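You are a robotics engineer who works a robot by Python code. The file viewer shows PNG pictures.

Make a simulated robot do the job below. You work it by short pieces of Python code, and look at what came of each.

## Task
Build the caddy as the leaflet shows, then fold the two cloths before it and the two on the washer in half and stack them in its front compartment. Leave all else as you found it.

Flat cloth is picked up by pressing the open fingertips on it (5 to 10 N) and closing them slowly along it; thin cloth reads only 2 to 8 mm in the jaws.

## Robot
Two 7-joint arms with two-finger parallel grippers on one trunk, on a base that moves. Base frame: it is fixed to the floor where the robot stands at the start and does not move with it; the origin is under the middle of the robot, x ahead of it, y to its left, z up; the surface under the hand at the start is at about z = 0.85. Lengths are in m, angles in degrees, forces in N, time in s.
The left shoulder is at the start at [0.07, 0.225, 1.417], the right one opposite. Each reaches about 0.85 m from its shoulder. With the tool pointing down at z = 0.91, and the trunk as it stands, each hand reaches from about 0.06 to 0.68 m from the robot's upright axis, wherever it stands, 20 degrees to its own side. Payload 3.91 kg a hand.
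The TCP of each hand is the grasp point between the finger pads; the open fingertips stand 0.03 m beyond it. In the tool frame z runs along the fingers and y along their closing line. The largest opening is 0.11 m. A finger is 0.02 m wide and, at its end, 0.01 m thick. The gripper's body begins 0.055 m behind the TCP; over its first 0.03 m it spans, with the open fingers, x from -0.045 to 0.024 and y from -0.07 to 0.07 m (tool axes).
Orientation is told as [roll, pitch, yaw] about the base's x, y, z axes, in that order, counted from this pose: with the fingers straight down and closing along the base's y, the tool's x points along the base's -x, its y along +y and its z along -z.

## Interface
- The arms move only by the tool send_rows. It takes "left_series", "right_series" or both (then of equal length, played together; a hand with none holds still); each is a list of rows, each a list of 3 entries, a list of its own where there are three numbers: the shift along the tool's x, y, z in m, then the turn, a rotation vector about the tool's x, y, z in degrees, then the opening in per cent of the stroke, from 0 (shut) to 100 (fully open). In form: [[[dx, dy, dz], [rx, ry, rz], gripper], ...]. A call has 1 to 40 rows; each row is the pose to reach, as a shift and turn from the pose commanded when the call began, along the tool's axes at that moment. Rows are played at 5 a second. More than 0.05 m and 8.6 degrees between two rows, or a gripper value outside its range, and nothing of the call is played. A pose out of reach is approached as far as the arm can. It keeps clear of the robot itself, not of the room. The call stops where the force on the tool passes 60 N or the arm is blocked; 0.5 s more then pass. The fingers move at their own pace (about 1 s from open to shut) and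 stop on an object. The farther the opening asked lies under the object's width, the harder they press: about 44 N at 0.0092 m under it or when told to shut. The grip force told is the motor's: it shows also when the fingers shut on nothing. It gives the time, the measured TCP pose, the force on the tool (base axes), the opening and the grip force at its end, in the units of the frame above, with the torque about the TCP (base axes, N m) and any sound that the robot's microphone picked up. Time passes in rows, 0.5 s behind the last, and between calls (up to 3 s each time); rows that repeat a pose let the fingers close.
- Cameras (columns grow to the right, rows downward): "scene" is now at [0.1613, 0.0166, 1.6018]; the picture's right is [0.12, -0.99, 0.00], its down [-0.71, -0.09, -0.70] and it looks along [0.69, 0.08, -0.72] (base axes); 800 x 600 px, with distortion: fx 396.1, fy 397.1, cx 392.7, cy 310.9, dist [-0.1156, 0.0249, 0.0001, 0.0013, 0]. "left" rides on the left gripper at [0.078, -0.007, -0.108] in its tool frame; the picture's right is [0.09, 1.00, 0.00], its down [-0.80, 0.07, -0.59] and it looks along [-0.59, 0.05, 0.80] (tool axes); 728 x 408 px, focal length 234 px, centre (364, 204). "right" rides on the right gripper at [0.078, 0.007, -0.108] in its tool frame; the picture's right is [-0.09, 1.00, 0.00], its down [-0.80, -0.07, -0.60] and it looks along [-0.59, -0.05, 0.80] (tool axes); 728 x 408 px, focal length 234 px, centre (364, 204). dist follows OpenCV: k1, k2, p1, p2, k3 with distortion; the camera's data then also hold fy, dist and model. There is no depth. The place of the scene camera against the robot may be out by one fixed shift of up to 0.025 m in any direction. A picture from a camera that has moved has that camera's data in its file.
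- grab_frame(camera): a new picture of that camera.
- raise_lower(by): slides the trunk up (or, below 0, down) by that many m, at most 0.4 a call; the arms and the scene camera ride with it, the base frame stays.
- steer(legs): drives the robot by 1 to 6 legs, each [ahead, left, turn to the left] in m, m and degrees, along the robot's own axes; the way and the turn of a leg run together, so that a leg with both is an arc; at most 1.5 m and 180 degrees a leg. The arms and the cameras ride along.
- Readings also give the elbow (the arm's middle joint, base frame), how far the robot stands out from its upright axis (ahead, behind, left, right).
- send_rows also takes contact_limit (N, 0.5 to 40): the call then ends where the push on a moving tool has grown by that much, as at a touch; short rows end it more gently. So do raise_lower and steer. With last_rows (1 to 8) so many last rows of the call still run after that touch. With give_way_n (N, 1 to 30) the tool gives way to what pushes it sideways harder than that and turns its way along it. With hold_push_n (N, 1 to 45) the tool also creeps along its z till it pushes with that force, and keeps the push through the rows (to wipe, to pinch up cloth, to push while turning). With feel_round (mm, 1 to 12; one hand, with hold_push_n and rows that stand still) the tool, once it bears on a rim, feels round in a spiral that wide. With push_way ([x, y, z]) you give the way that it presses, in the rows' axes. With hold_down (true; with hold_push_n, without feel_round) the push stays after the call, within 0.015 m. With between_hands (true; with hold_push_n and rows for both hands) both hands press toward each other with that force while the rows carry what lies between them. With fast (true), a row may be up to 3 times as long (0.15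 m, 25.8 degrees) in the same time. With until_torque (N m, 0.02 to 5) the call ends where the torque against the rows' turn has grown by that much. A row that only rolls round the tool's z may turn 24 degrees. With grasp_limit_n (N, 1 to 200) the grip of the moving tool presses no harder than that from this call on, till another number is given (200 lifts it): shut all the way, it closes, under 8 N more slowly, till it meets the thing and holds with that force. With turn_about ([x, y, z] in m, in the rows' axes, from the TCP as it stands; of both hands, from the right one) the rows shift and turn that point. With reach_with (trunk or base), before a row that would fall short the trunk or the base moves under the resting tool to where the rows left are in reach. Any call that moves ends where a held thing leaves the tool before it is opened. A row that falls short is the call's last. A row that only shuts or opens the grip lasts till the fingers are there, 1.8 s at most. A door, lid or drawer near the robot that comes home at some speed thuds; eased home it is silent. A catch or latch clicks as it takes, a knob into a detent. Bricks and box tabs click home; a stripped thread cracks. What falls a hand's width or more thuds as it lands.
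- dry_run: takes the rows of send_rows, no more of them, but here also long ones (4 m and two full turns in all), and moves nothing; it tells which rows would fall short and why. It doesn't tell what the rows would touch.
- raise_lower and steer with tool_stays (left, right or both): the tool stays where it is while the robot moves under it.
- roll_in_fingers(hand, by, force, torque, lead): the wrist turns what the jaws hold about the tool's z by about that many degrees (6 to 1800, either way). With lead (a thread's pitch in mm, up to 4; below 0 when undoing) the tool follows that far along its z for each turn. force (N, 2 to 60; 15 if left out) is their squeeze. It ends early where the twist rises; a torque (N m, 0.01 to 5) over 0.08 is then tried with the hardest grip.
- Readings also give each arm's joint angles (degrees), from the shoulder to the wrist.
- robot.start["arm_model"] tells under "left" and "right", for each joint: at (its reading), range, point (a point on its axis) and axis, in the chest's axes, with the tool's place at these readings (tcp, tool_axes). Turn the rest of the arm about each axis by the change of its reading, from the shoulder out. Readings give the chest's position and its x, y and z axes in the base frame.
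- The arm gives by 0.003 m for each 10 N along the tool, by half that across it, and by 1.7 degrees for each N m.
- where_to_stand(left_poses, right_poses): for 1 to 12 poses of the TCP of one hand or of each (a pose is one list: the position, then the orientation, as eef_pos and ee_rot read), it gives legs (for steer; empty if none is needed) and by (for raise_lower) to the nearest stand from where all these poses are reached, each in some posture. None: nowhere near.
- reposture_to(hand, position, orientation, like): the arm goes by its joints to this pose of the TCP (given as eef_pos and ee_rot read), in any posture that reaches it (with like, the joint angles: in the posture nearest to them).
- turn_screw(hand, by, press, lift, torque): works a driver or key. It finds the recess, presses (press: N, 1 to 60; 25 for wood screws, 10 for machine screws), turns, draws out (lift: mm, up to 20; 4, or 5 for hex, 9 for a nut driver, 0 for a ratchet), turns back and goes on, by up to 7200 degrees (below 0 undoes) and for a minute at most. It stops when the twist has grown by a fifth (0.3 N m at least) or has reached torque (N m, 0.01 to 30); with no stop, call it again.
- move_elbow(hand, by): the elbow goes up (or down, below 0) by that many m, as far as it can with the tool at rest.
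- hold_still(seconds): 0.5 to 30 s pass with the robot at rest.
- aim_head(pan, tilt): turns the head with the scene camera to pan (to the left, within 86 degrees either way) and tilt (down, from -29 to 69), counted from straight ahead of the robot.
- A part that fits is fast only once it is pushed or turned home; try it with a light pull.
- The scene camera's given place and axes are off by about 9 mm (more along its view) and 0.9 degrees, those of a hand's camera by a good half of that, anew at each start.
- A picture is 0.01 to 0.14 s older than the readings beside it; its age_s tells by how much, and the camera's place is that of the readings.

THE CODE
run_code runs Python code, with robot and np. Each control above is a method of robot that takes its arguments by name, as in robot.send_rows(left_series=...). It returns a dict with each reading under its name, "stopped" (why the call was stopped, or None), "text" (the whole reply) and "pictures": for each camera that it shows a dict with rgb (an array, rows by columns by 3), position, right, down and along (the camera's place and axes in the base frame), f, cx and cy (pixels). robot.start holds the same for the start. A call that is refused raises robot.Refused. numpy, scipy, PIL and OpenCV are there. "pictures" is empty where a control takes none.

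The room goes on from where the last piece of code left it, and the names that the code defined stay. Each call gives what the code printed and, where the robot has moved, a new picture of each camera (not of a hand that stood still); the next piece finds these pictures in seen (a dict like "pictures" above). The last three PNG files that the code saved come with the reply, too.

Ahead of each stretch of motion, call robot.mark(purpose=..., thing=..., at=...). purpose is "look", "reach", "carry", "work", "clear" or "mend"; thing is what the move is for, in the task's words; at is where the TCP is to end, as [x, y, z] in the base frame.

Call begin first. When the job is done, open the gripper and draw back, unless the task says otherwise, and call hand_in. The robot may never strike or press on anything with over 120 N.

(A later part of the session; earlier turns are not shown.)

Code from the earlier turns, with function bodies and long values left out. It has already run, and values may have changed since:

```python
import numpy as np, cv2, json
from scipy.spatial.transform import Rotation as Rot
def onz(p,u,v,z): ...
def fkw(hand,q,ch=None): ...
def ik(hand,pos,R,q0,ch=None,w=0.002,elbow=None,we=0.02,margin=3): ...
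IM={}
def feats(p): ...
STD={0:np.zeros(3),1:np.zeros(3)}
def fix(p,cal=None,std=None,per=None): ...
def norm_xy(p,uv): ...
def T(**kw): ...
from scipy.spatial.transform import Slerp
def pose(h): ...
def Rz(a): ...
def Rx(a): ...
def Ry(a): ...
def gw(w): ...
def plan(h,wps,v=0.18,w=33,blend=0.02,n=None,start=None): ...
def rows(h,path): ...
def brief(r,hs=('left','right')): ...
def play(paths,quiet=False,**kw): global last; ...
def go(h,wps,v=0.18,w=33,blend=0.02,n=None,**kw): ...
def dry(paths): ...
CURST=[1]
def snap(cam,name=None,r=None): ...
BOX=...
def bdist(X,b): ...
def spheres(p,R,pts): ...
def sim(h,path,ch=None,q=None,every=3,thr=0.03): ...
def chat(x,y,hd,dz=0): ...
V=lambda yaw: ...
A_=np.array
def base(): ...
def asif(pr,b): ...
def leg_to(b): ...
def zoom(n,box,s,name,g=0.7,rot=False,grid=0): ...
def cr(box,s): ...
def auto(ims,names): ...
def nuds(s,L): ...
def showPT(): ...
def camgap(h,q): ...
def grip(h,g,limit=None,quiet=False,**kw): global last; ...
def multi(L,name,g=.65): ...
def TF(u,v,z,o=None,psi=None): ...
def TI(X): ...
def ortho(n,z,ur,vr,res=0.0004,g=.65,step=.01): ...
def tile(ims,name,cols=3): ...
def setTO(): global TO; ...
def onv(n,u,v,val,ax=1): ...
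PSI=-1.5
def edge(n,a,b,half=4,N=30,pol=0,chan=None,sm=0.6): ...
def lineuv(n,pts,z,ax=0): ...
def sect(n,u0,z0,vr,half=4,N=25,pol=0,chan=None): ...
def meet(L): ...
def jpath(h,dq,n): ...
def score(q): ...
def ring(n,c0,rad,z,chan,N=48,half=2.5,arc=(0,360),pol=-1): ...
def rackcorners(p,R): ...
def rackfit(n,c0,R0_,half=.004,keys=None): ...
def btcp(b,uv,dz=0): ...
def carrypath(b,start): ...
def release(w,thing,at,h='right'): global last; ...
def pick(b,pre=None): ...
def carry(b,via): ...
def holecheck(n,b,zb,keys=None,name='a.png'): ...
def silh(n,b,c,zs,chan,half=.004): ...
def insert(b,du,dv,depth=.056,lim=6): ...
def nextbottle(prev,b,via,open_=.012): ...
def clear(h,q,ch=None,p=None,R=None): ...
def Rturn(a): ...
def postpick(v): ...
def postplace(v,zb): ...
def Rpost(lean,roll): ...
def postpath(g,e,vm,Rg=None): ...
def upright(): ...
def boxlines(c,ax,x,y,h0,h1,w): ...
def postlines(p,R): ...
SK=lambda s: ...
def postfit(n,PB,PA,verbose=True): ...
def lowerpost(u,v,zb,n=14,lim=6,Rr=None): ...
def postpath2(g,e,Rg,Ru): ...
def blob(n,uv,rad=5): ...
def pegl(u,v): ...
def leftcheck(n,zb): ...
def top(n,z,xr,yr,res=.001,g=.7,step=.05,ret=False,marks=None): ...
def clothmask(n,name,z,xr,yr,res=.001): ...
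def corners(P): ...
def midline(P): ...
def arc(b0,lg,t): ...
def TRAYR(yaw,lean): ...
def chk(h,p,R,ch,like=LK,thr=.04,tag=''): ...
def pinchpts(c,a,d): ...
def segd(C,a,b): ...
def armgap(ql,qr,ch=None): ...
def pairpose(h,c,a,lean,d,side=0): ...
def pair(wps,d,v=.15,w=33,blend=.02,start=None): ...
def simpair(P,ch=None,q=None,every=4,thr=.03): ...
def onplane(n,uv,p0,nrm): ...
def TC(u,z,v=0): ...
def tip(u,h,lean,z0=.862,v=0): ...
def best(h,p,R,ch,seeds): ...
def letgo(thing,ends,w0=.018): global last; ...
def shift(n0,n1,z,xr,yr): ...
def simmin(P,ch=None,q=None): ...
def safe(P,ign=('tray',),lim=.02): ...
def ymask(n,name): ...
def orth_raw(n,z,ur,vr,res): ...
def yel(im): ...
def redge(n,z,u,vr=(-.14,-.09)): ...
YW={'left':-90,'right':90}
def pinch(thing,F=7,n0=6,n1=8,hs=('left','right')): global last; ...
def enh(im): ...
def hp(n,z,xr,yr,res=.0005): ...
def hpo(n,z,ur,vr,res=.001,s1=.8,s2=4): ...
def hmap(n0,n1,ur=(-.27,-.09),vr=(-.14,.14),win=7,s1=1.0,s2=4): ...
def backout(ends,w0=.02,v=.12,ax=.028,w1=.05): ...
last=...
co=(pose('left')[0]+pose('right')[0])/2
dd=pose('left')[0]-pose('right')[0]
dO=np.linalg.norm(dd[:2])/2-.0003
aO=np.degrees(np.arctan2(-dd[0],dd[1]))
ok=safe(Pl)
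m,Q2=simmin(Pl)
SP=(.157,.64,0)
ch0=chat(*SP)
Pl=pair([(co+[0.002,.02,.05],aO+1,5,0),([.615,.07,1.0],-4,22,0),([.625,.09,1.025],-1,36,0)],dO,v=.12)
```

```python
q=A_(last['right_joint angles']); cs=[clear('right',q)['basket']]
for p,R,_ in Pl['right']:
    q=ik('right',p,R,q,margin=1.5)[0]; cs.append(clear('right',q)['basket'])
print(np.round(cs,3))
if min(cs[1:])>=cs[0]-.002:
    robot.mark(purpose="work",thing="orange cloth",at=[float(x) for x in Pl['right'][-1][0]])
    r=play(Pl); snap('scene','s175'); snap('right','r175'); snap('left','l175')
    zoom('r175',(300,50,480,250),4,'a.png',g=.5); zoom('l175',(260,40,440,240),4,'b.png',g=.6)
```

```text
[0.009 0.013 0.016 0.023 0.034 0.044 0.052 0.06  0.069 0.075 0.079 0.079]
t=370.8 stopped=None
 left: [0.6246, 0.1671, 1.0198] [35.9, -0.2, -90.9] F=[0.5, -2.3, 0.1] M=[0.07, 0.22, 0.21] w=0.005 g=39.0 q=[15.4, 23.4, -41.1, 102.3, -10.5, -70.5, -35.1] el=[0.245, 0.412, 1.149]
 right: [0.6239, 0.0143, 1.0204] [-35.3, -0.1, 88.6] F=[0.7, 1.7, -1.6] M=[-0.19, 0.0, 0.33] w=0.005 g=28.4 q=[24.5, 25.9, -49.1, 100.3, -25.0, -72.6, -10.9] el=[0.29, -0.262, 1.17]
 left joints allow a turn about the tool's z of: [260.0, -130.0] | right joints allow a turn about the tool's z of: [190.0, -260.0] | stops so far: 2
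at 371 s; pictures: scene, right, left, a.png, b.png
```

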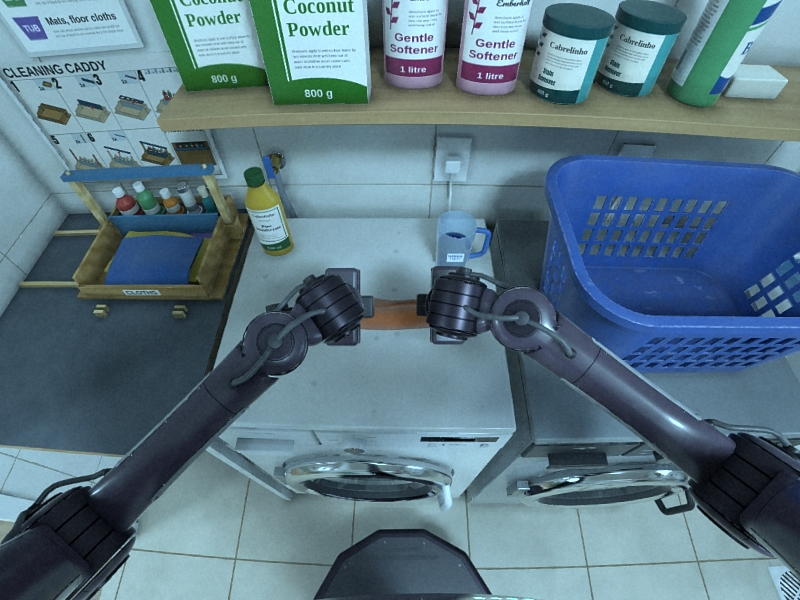

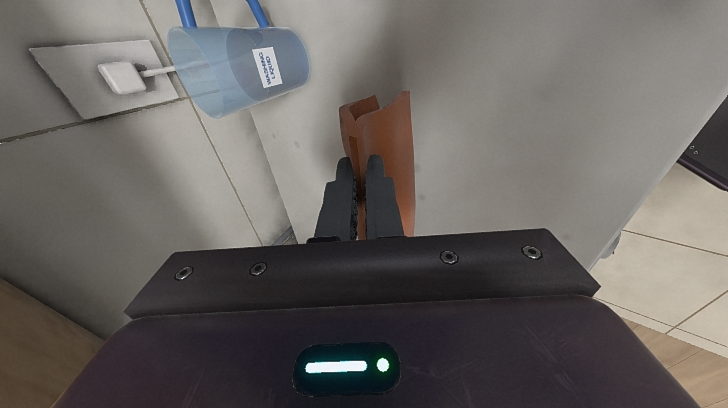

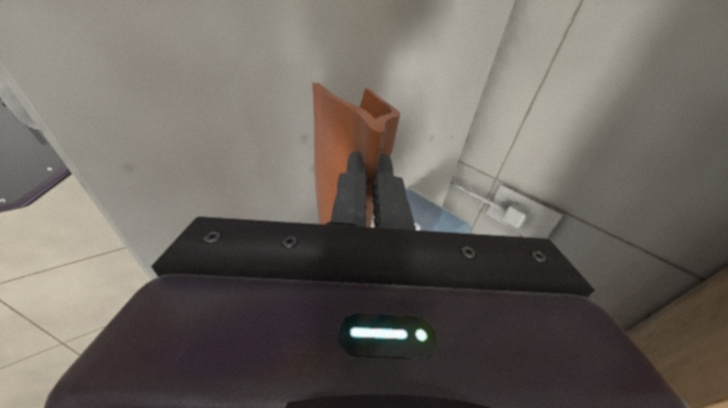

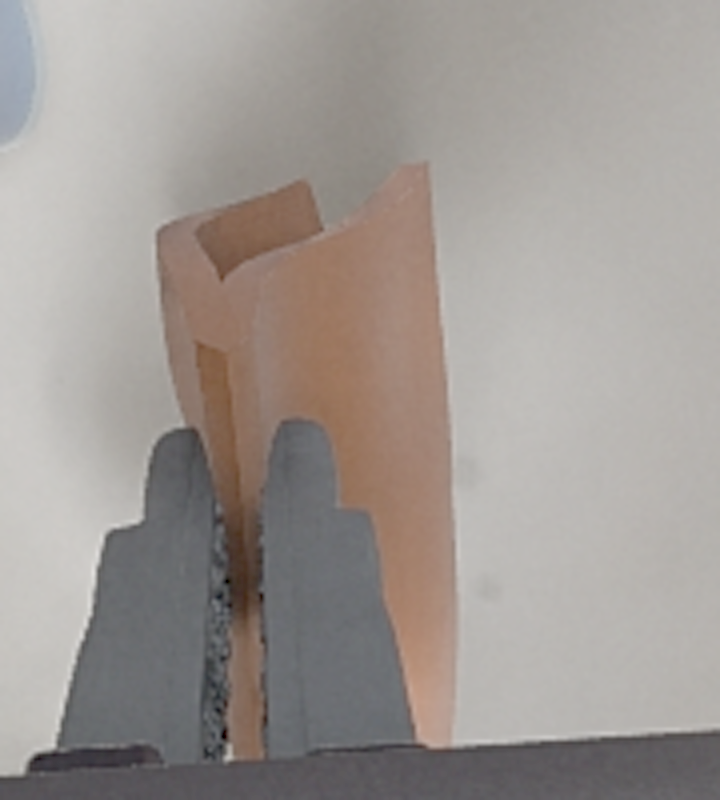

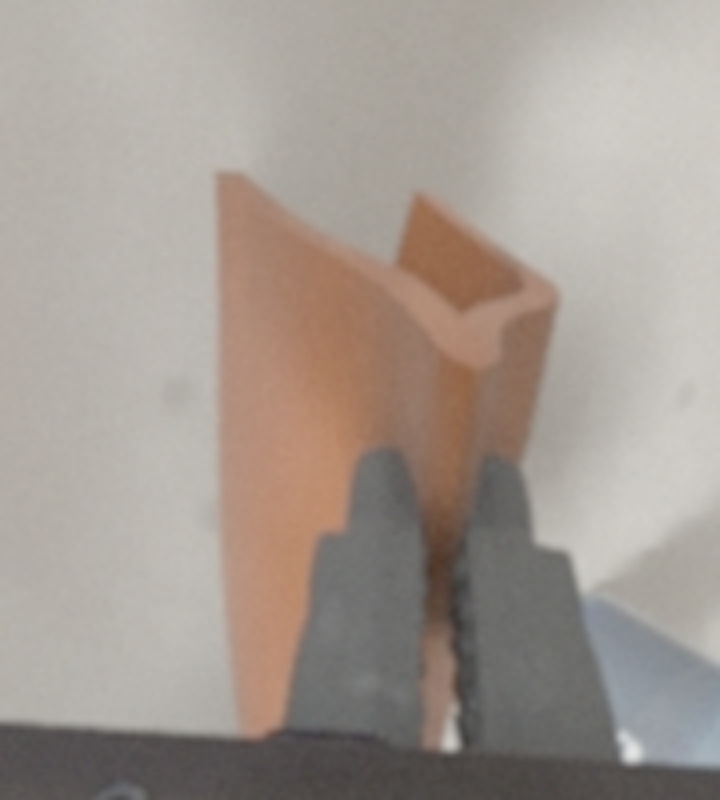

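```python
SP=(.153,.625,0); b0=base(); lg=leg_to(SP); mn=9
for t in np.linspace(0,1,10):
    ch=chat(*arc(b0,lg,t)); mn=min([mn]+[min(clear(h,A_(last[h+'_joint angles']),ch).values()) for h in YW])
print('min clearance',mn)
if mn>.028:
    robot.mark(purpose="carry",thing="orange cloth",at=[float(x) for x in tip(-.2,.02,48,z0=.892,v=-.078)])
    last=robot.steer(legs=[lg]); brief(last); print(base())
    CURST[0]=10; STD[10]=np.zeros(3); snap('scene','s176'); snap('right','r176'); snap('left','l176')
    print('Lpeg',shift('s149','s176',1.067,(.945,.99),(.80,.86)),'Rpeg',shift('s149','s176',1.067,(.935,.98),(.47,.53)),'wall',shift('s149','s176',.85,(.97,1.02),(.89,1.0)))
    c=(pose('left')[0]+pose('right')[0])/2; ey=(pose('left')[0]-pose('right')[0]); ey/=np.linalg.norm(ey)
    for uv in [(407,91),(376,95),(339,108),(356,137)]: print('R',uv,[(onplane('r176',uv,c-o*ey,ey)-c).round(3) for o in (.10,.105)])
    for uv in [(314,83),(364,88),(399,113),(379,131)]: print('L',uv,[(onplane('l176',uv,c+o*ey,ey)-c).round(3) for o in (.105,.11)])
    tile([ortho(n,.892,(-.28,-.07),(-.16,.16),.0006,step=.02) for n in ('r171','l171','s172','s176')],'a.png',2)
```

```text
min clearance 0.043521742003106045
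t=374.9 stopped=None
 left: [0.6876, 0.6903, 1.02] [35.9, -0.1, -91.6] F=[0.3, -1.6, 0.1] M=[-0.08, 0.3, 0.18] w=0.005 g=38.7 q=[15.4, 23.4, -41.1, 102.3, -10.4, -70.5, -35.1] el=[0.312, 0.942, 1.149]
 right: [0.6853, 0.5376, 1.02] [-35.3, -0.1, 87.9] F=[2.6, 2.5, -1.0] M=[-0.29, 0.26, 0.3] w=0.005 g=28.7 q=[24.6, 25.9, -49.2, 100.2, -24.9, -72.6, -10.9] el=[0.348, 0.267, 1.17]
 stops so far: 2
[ 0.151   0.6129 -0.2   ]
Lpeg (np.float64(-0.0005), np.float64(-0.001), 0.81) Rpeg (np.float64(-0.0015), np.float64(0.0), 0.96) wall (np.float64(0.0), np.float64(0.002), 0.97)
R (407, 91) [array([ 0.036, -0.101, -0.125]), array([ 0.024, -0.105, -0.102])]
R (376, 95) [array([ 0.057, -0.101, -0.107]), array([ 0.043, -0.106, -0.086])]
R (339, 108) [array([ 0.063, -0.101, -0.063]), array([ 0.048, -0.106, -0.047])]
R (356, 137) [array([ 0.012, -0.1  , -0.017]), array([ 0.003, -0.105, -0.006])]
L (314, 83) [array([ 0.034,  0.104, -0.131]), array([ 0.022,  0.11 , -0.106])]
L (364, 88) [array([ 0.068,  0.104, -0.101]), array([ 0.052,  0.109, -0.079])]
L (399, 113) [array([ 0.045,  0.104, -0.031]), array([ 0.032,  0.11 , -0.017])]
L (379, 131) [array([ 0.012,  0.105, -0.01 ]), array([0.003, 0.11 , 0.001])]
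at 375 s; pictures: scene, right, left, a.png
```

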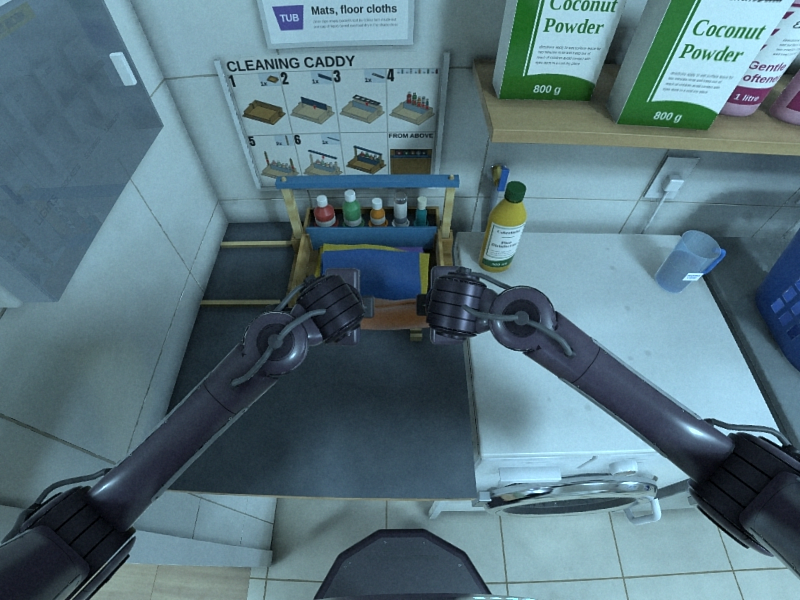

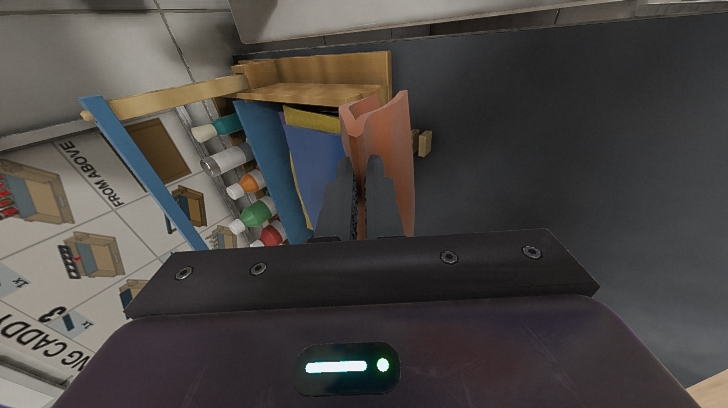

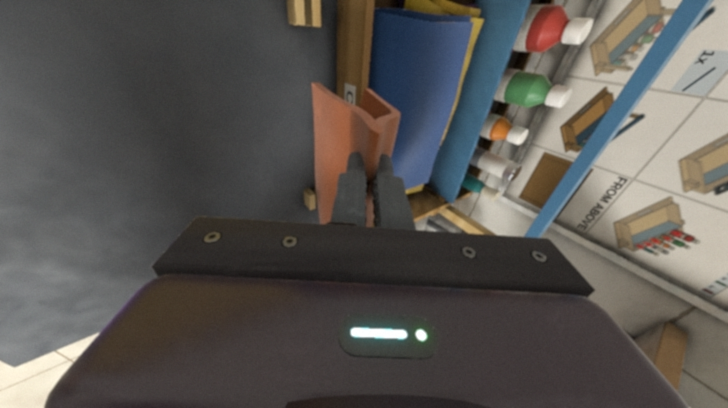

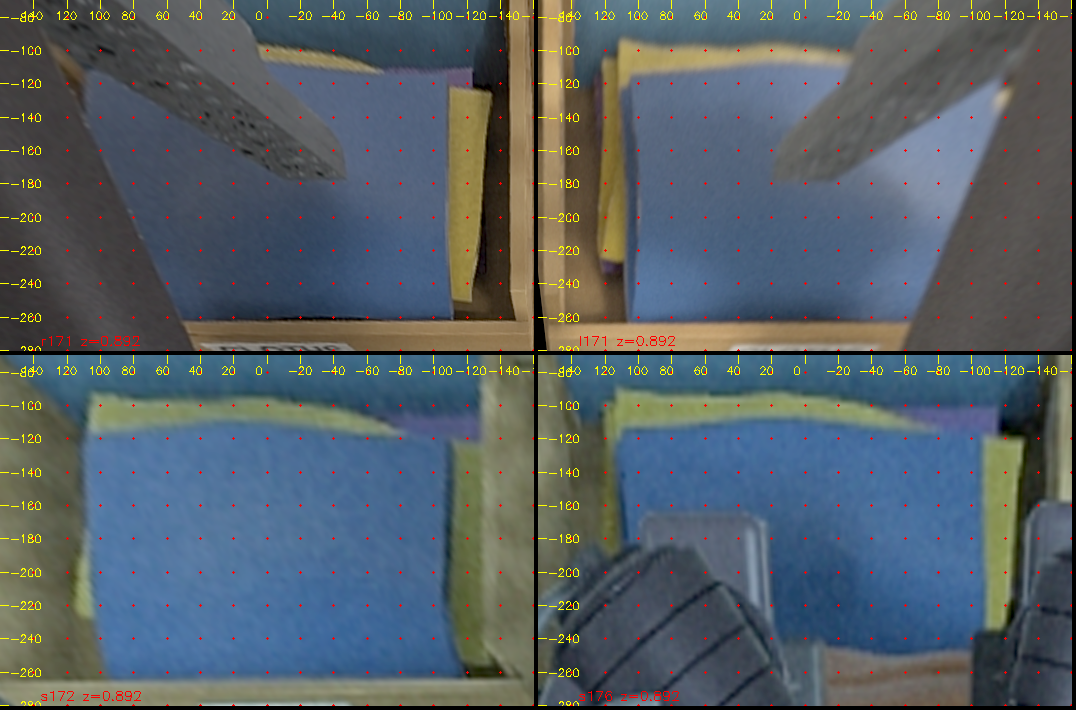

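```python
dO=.0757; vo=-.004
P2=pair([(TC(-.27,1.025,vo-.015),PSI,42,0),(TC(-.19,1.01,vo),PSI,45,0),(TC(-.144,.998,vo),PSI,45,0)],dO,v=.12,blend=.012)
if safe(P2):
    r=play(P2); snap('scene','s177'); snap('right','r177'); snap('left','l177')
    zoom('r177',(300,60,500,240),4,'b.png',g=.45); zoom('l177',(220,40,420,230),4,'c.png',g=.5); zoom('s177',(300,215,450,295),7,'a.png',g=.55)
```

```text
{'l:handle': 0.043, 'r:handle': 0.046, 'r:cam': 0.049} {'left': [43, 10, -40, 49, -9, -40, -44], 'right': [55, -3, -64, 33, -9, -41, -20]}
every row is in reach
t=379.0 stopped=None
 left: [0.8977, 0.7402, 0.9976] [45.0, -0.1, -91.6] F=[0.3, -1.2, -0.4] M=[-0.07, 0.14, 0.09] w=0.005 g=39.0 q=[41.9, 11.3, -41.0, 51.8, -9.4, -40.7, -42.9] el=[0.432, 0.881, 1.205]
 right: [0.8935, 0.5895, 0.9981] [-45.0, 0.1, 88.3] F=[2.9, -0.1, -1.9] M=[-0.31, 0.14, 0.42] w=0.005 g=28.3 q=[53.7, -0.1, -63.7, 38.2, -9.5, -42.6, -19.2] el=[0.468, 0.403, 1.245]
 left joints allow a turn about the tool's z of: [230.0, -110.0] | right joints allow a turn about the tool's z of: [110.0, -240.0] | stops so far: 2
at 379 s; pictures: scene, right, left, b.png, c.png, a.png
```

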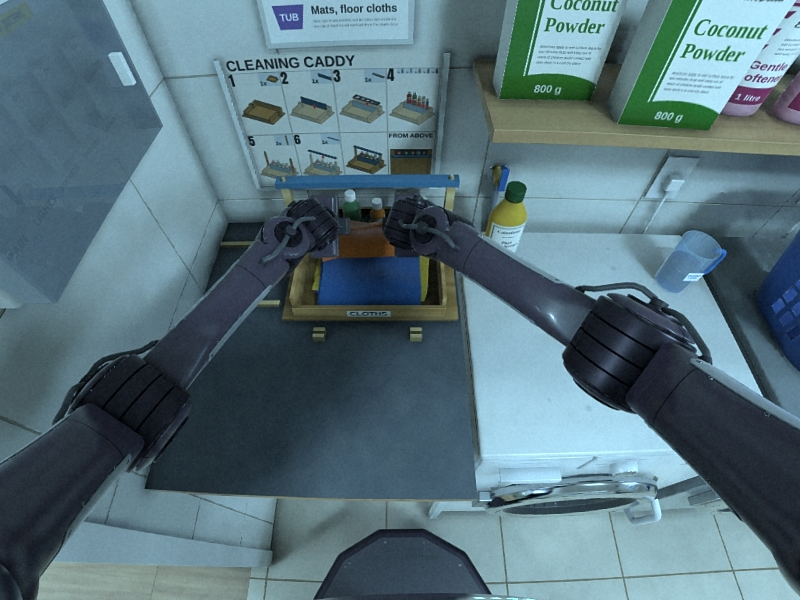

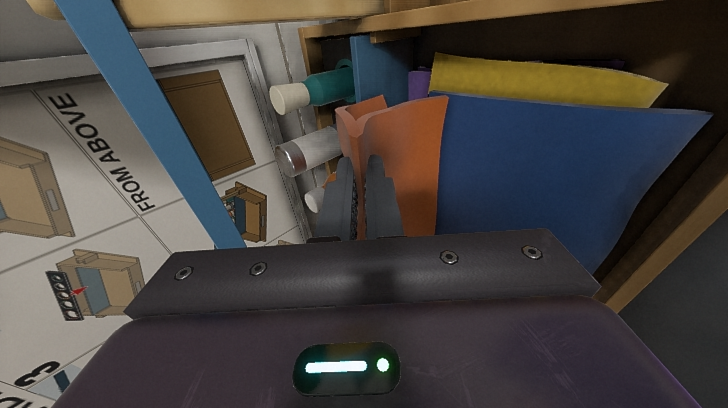

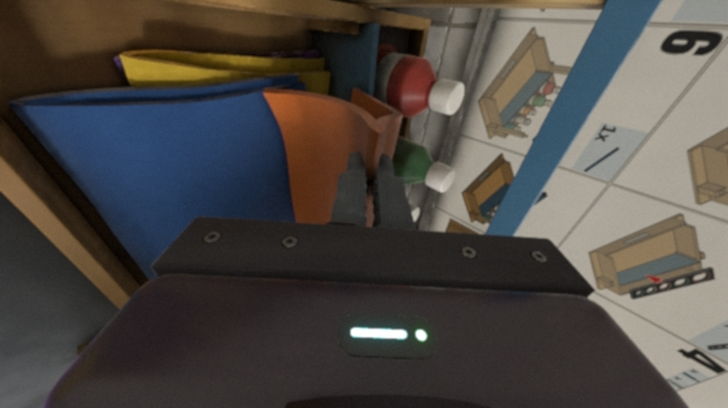

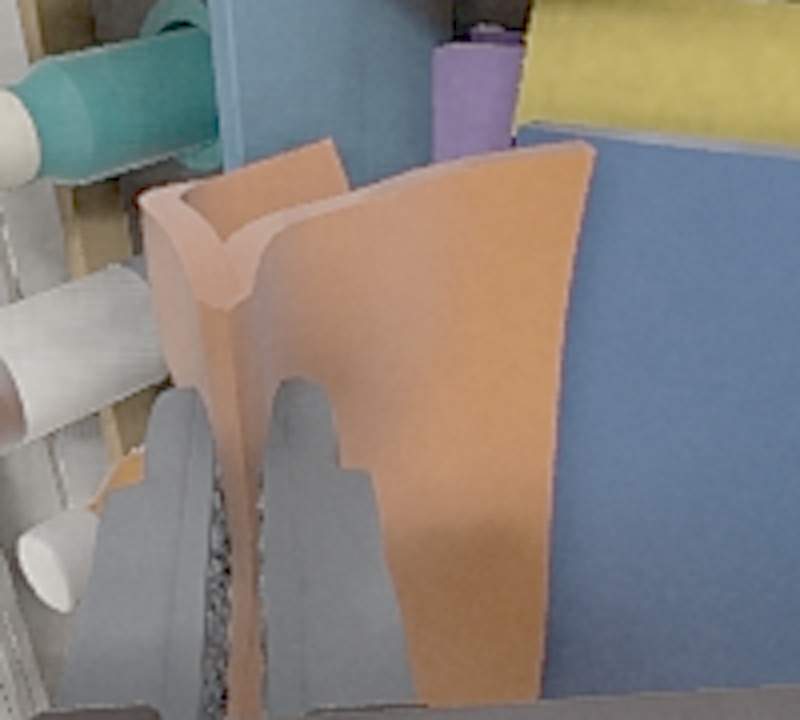

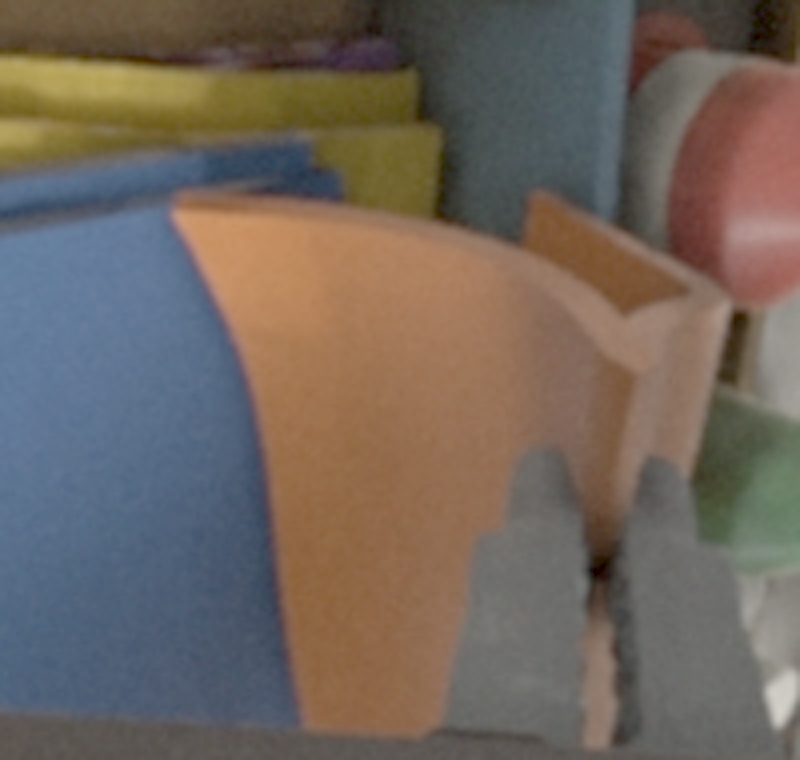

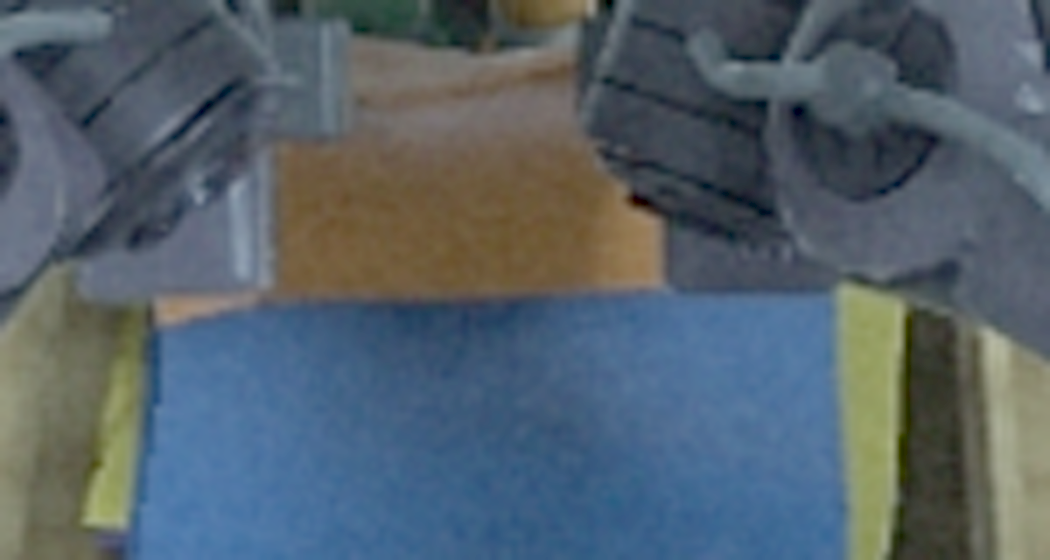

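```python
for n,uv in (('r177',(448,97)),('l177',(263,91)),('r177',(436,225)),('l177',(294,215)),('r177',(383,95)),('l177',(354,88))):
    print(n,uv,[TI(onz(fix(IM[n]),*uv,z)).round(3).tolist() for z in (.89,.90,.91,.92)])
for uv in ((322,261.5),(360,258.3)):
    print('s',uv,[TI(onz(fix(IM['s177']),*uv,z)).round(3).tolist() for z in (.89,.90,.91,.92)])
```

```text
r177 (448, 97) [[-0.13, -0.105, 0.89], [-0.135, -0.107, 0.9], [-0.141, -0.11, 0.91], [-0.146, -0.112, 0.92]]
l177 (263, 91) [[-0.146, 0.1, 0.89], [-0.15, 0.102, 0.9], [-0.155, 0.104, 0.91], [-0.159, 0.107, 0.92]]
r177 (436, 225) [[-0.134, 0.021, 0.89], [-0.139, 0.011, 0.9], [-0.144, 0.002, 0.91], [-0.149, -0.008, 0.92]]
l177 (294, 215) [[-0.134, -0.02, 0.89], [-0.139, -0.011, 0.9], [-0.145, -0.002, 0.91], [-0.15, 0.007, 0.92]]
r177 (383, 95) [[-0.066, -0.101, 0.89], [-0.075, -0.104, 0.9], [-0.084, -0.106, 0.91], [-0.092, -0.109, 0.92]]
l177 (354, 88) [[-0.057, 0.096, 0.89], [-0.067, 0.098, 0.9], [-0.076, 0.101, 0.91], [-0.085, 0.103, 0.92]]
s (322, 261.5) [[-0.144, 0.11, 0.89], [-0.153, 0.107, 0.9], [-0.161, 0.104, 0.91], [-0.17, 0.102, 0.92]]
s (360, 258.3) [[-0.135, 0.025, 0.89], [-0.144, 0.023, 0.9], [-0.152, 0.022, 0.91], [-0.161, 0.021, 0.92]]
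at 379 s; pictures: none, as the robot has not moved
```

```python
P2=pair([(TC(-.142,1.010,vo),PSI,46,0)],dO,v=.05,blend=.003)
if safe(P2):
    r=play(P2); snap('scene','s178'); snap('right','r178'); snap('left','l178')
    zoom('r178',(300,60,500,240),4,'b.png',g=.45); zoom('l178',(220,40,420,230),4,'c.png',g=.5); zoom('s178',(300,215,450,295),7,'a.png',g=.55)
```

```text
{'l:handle': 0.044, 'r:handle': 0.047} {'left': [42, 12, -41, 52, -9, -41, -43], 'right': [54, 0, -64, 38, -9, -43, -19]}
every row is in reach
t=380.2 stopped=None
 left: [0.8999, 0.7415, 1.0101] [45.8, -0.1, -91.6] F=[0.0, -2.0, -0.2] M=[-0.03, 0.14, 0.3] w=0.005 g=39.5 q=[41.9, 12.2, -40.7, 54.0, -9.7, -41.7, -42.7] el=[0.431, 0.885, 1.206]
 right: [0.8958, 0.5901, 1.0102] [-46.1, 0.1, 88.4] F=[2.3, 1.1, -2.1] M=[-0.45, 0.0, 0.35] w=0.005 g=28.7 q=[53.8, 1.1, -63.8, 41.1, -9.3, -43.9, -19.1] el=[0.469, 0.396, 1.246]
 left joints allow a turn about the tool's z of: [230.0, -110.0] | right joints allow a turn about the tool's z of: [110.0, -240.0] | stops so far: 2
at 381 s; pictures: scene, right, left, b.png, c.png, a.png
```

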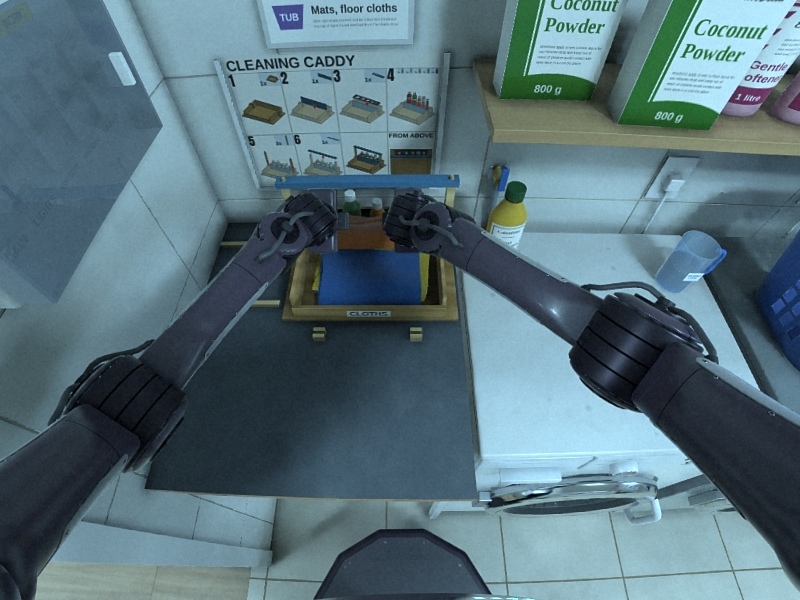

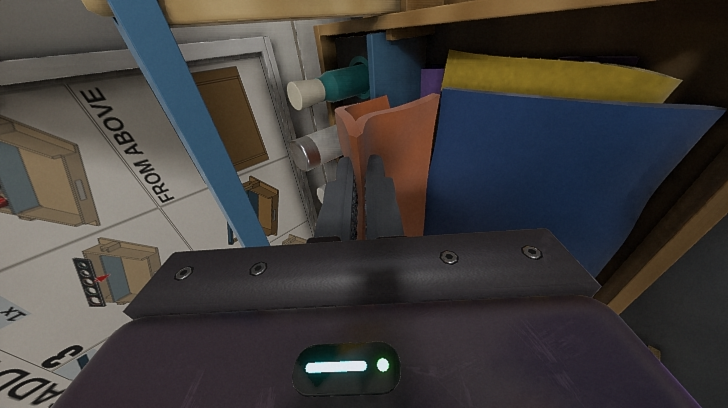

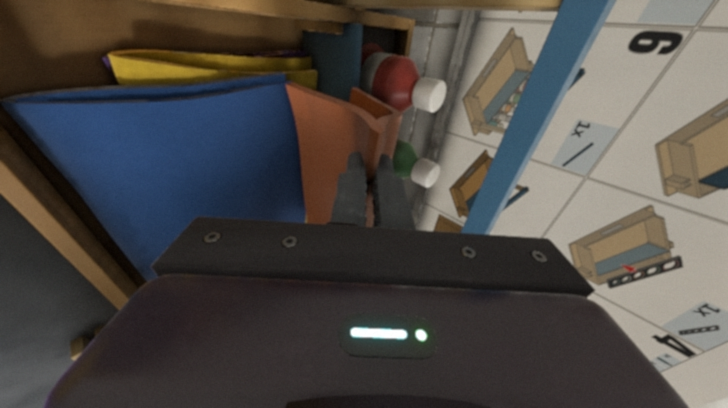

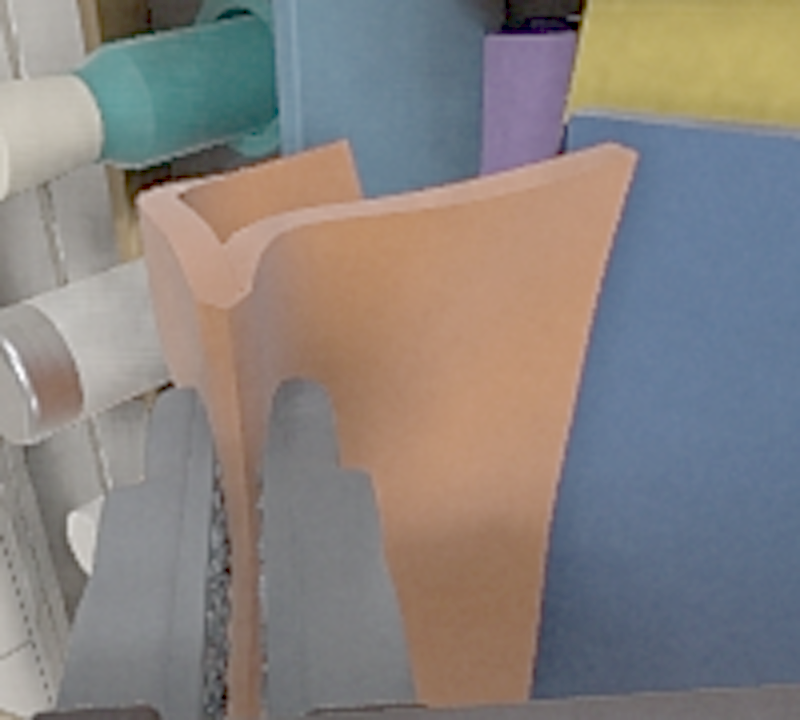

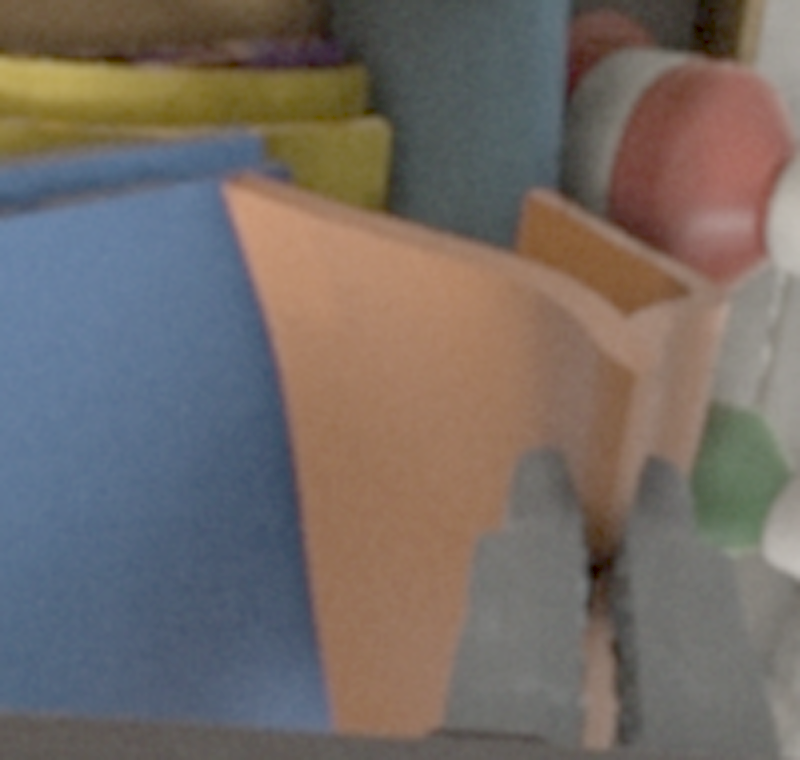

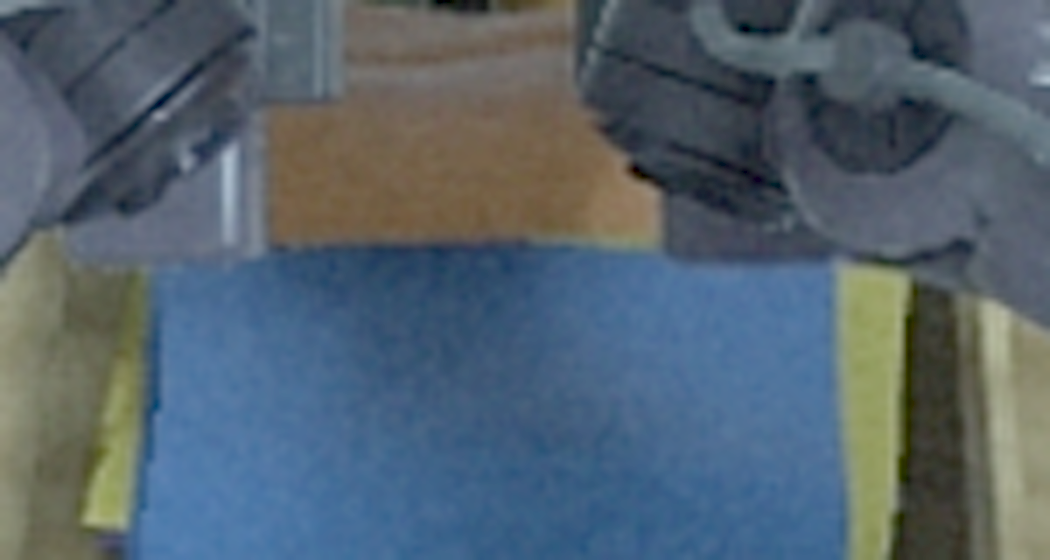

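```python
P3=pair([(tip(-.131,.086,48,z0=.892,v=vo),PSI,48,0),(tip(-.166,.064,51,z0=.892,v=vo),PSI,51,0),(tip(-.207,.027,52,z0=.892,v=vo),PSI,52,0)],dO,v=.06,blend=.006)
if safe(P3):
    r=play(P3); snap('scene','s179'); snap('right','r179'); snap('left','l179')
    zoom('r179',(240,60,440,250),5,'a.png',g=.45); zoom('l179',(300,50,510,240),5,'b.png',g=.5); zoom('s179',(280,220,460,330),6,'c.png',g=.6)
```

```text
{'l:tray': 0.021, 'l:handle': 0.049, 'r:tray': 0.022} {'left': [27, 20, -50, 67, 9, -35, -43], 'right': [43, 9, -79, 56, 11, -46, -17]}
every row is in reach
t=386.0 stopped=None
 left: [0.8107, 0.7421, 0.9374] [52.1, 0.0, -91.3] F=[0.7, -2.4, 1.1] M=[-0.02, 0.26, 0.37] w=0.005 g=39.2 q=[26.6, 20.1, -51.0, 67.9, 9.5, -35.5, -43.0] el=[0.363, 0.923, 1.165]
 right: [0.8064, 0.5904, 0.9375] [-51.8, -0.2, 88.9] F=[2.4, 0.5, -0.5] M=[-0.21, 0.03, 0.41] w=0.005 g=28.6 q=[42.6, 10.1, -78.7, 57.4, 10.8, -45.7, -18.1] el=[0.426, 0.351, 1.198]
 left joints allow a turn about the tool's z of: [230.0, -110.0] | right joints allow a turn about the tool's z of: [110.0, -250.0] | stops so far: 2
at 386 s; pictures: scene, right, left, a.png, b.png, c.png
```

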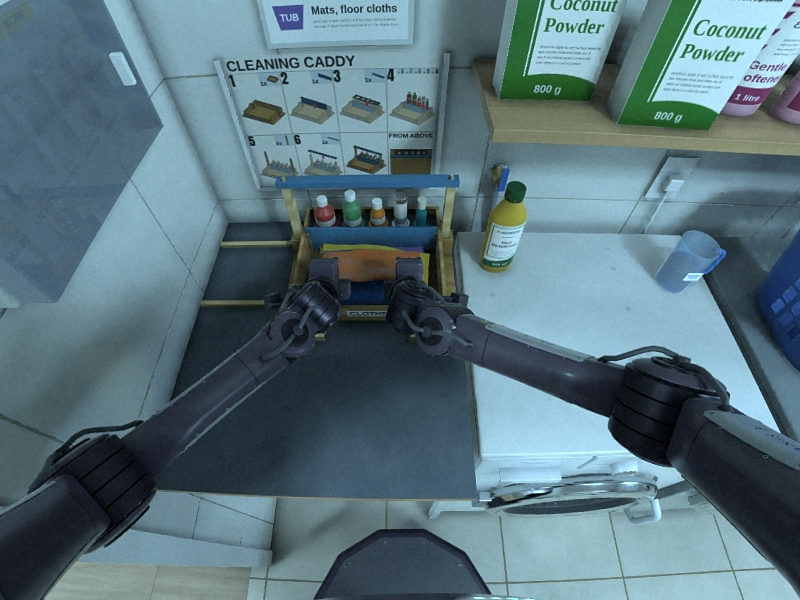

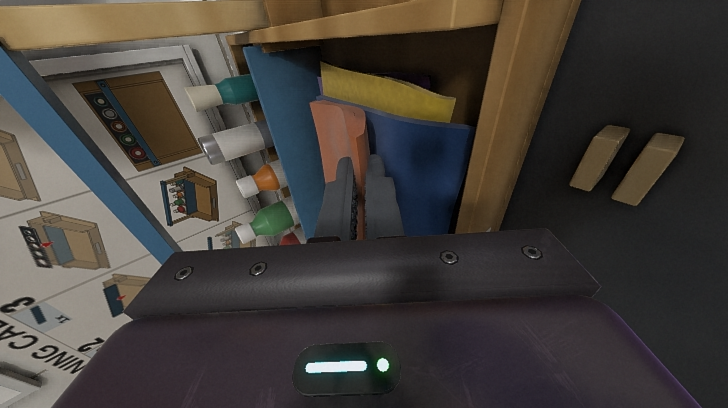

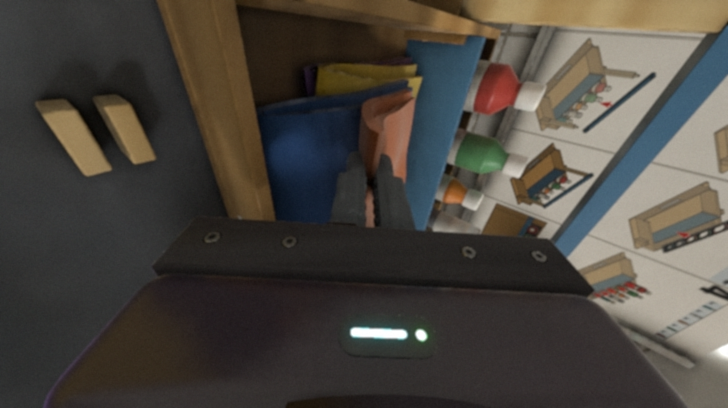

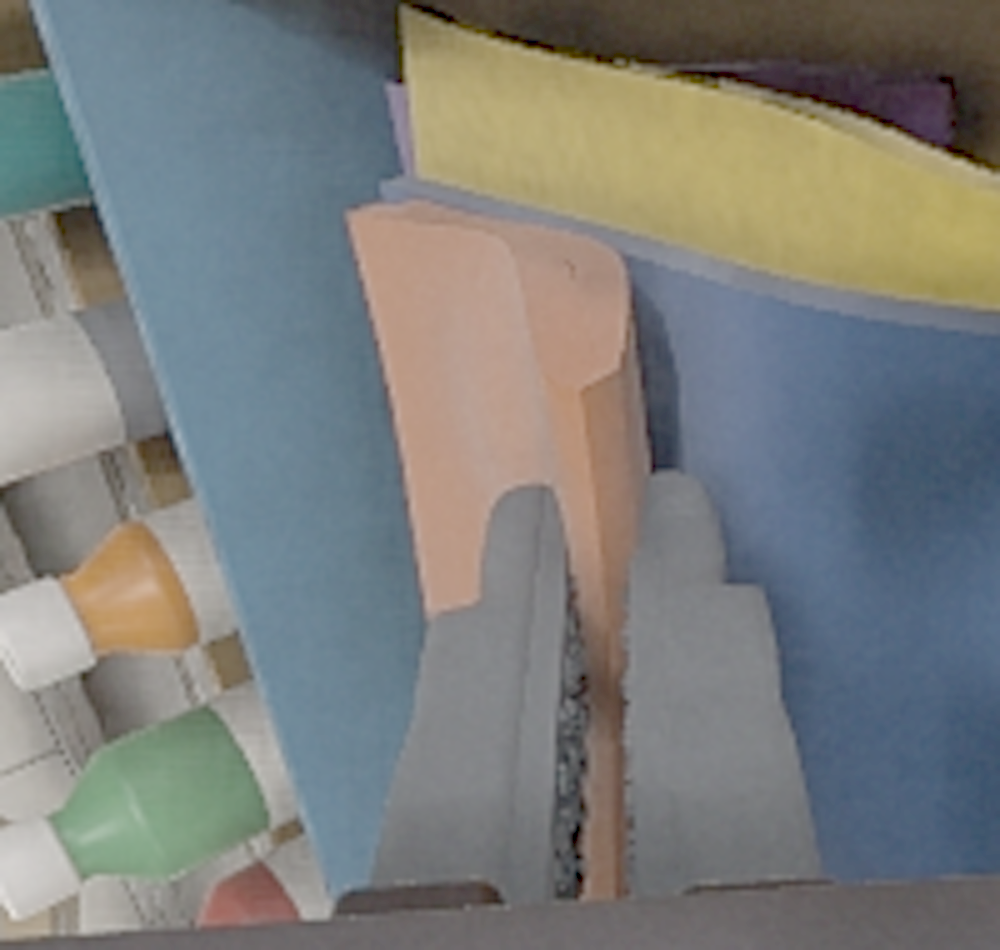

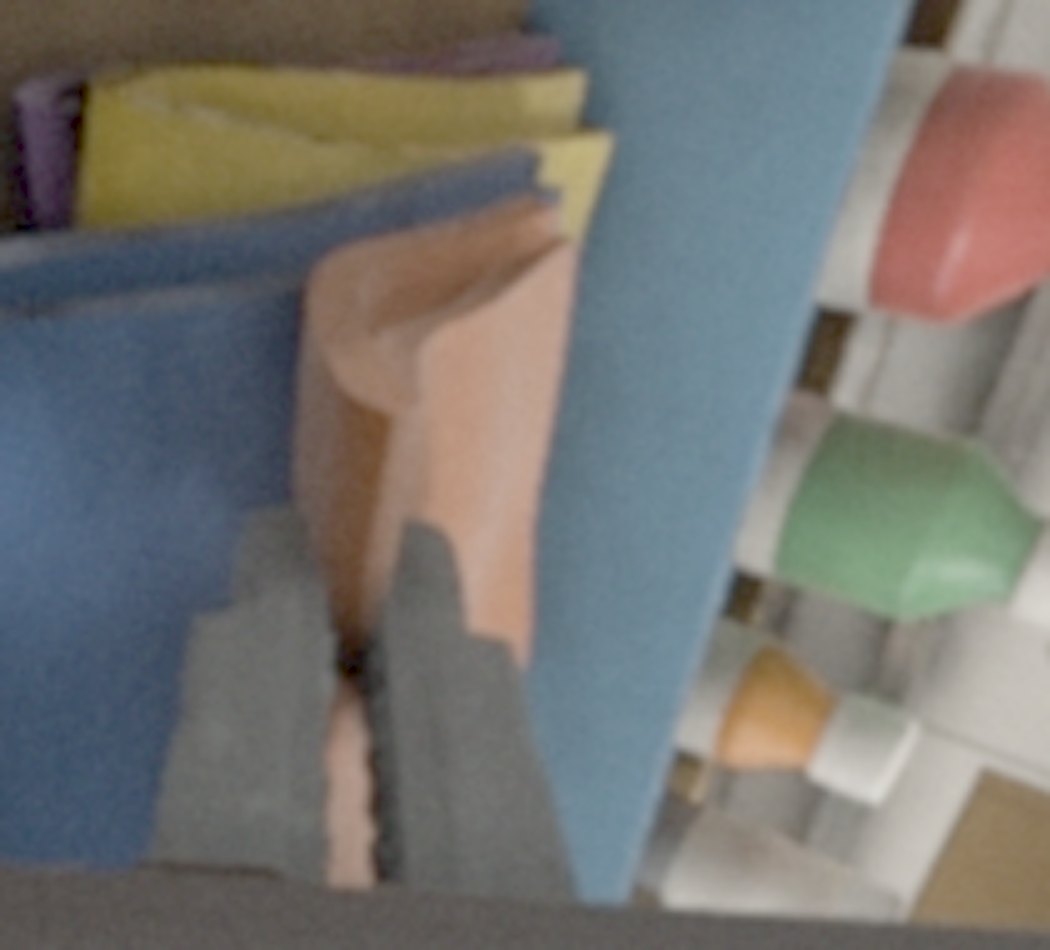

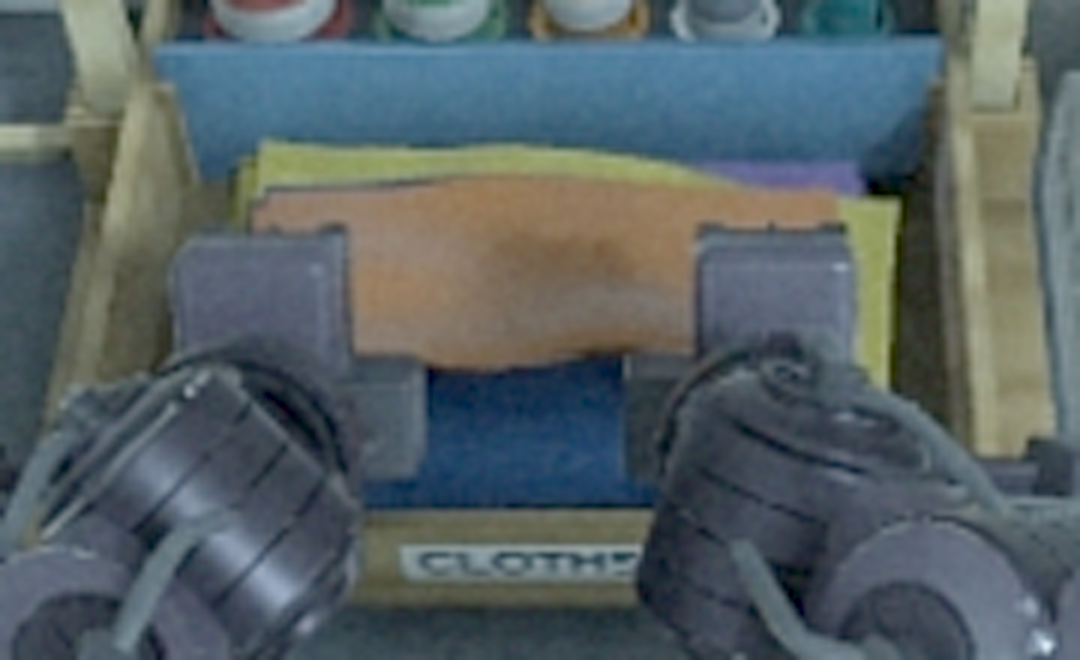

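```python
ends={'left':(A_([.665,.775,1.0]),Rz(PSI)@Ry(-22)@V(-90)),'right':(A_([.665,.50,1.0]),Rz(PSI)@Ry(-22)@V(90))}
def backout2(ends,w0,ax,w1,v=.10):
    W={}
    for h in ends:
        p,R=pose(h); p1=p-R[:,2]*ax+[0,0,.002]; e=ends[h]; Rm=Slerp([0,1],Rot.from_matrix(np.array([R,e[1]])))([.4]).as_matrix()[0]
        W[h]=[(p1,R,gw(w0)),(p1+(e[0]-p1)*[.3,.1,.7],Rm,gw(w0)),(e[0],e[1],gw(w1))]
    n=max(len(plan(h,W[h],v,33,.01)) for h in W)
    return {h:plan(h,W[h],v,33,.01,n=n) for h in W}
if safe(backout2(ends,.026,.04,.108),lim=.028):
    letgo('orange cloth',ends,.026)
    r=play(backout2(ends,.026,.04,.108))
    snap('scene','s180'); snap('right','r180'); snap('left','l180')
    print('Lpeg',shift('s149','s180',1.067,(.945,.99),(.80,.86)),'Rpeg',shift('s149','s180',1.067,(.935,.98),(.47,.53)))
    zoom('r180',(60,40,420,260),3,'a.png',g=.5); zoom('l180',(300,20,600,240),3.5,'b.png',g=.5); zoom('s180',(260,160,480,335),5,'c.png',g=.6)
```

```text
{'l:lwall': 0.045, 'l:tray': 0.037, 'l:cam': 0.048, 'r:tray': 0.042, 'r:cam': 0.04} {'left': [4, 9, -8, 101, -40, -79, -42], 'right': [10, 11, -22, 98, -37, -81, -28]}
every row is in reach
t=391.0 stopped=None
 left: [0.8108, 0.7416, 0.9372] [52.1, -0.1, -91.3] F=[0.4, -1.9, 0.5] M=[0.02, 0.05, 0.4] w=0.0257 g=0.0 q=[26.7, 19.9, -50.9, 67.7, 9.4, -35.5, -43.0] el=[0.363, 0.922, 1.165]
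 right: [0.8068, 0.5906, 0.9372] [-51.8, -0.2, 88.9] F=[2.9, 1.2, -1.3] M=[-0.33, -0.09, 0.3] w=0.0261 g=0.0 q=[42.6, 10.0, -78.6, 57.2, 10.6, -45.6, -18.1] el=[0.426, 0.352, 1.199]
 left joints allow a turn about the tool's z of: [230.0, -110.0] | right joints allow a turn about the tool's z of: [110.0, -250.0] | stops so far: 2
t=393.8 stopped=None
 left: [0.6647, 0.7749, 0.9997] [22.1, 0.4, -91.6] F=[0.5, -1.7, -0.2] M=[0.13, 0.1, 0.17] w=0.1082 g=0.0 q=[4.4, 10.0, -8.9, 101.4, -40.5, -79.5, -39.7] el=[0.265, 0.884, 1.123]
 right: [0.6649, 0.4995, 0.9996] [-22.3, 0.0, 88.5] F=[1.8, 1.0, -0.2] M=[-0.1, 0.26, 0.24] w=0.1079 g=0.0 q=[10.4, 12.2, -21.6, 98.4, -40.5, -80.6, -24.8] el=[0.293, 0.329, 1.13]
 left joints allow a turn about the tool's z of: [210.0, -200.0] | right joints allow a turn about the tool's z of: [230.0, -250.0] | stops so far: 2
Lpeg (np.float64(-0.0005), np.float64(-0.0005), 0.8) Rpeg (np.float64(-0.001), np.float64(0.0), 0.96)
at 394 s; pictures: scene, right, left, a.png, b.png, c.png
```

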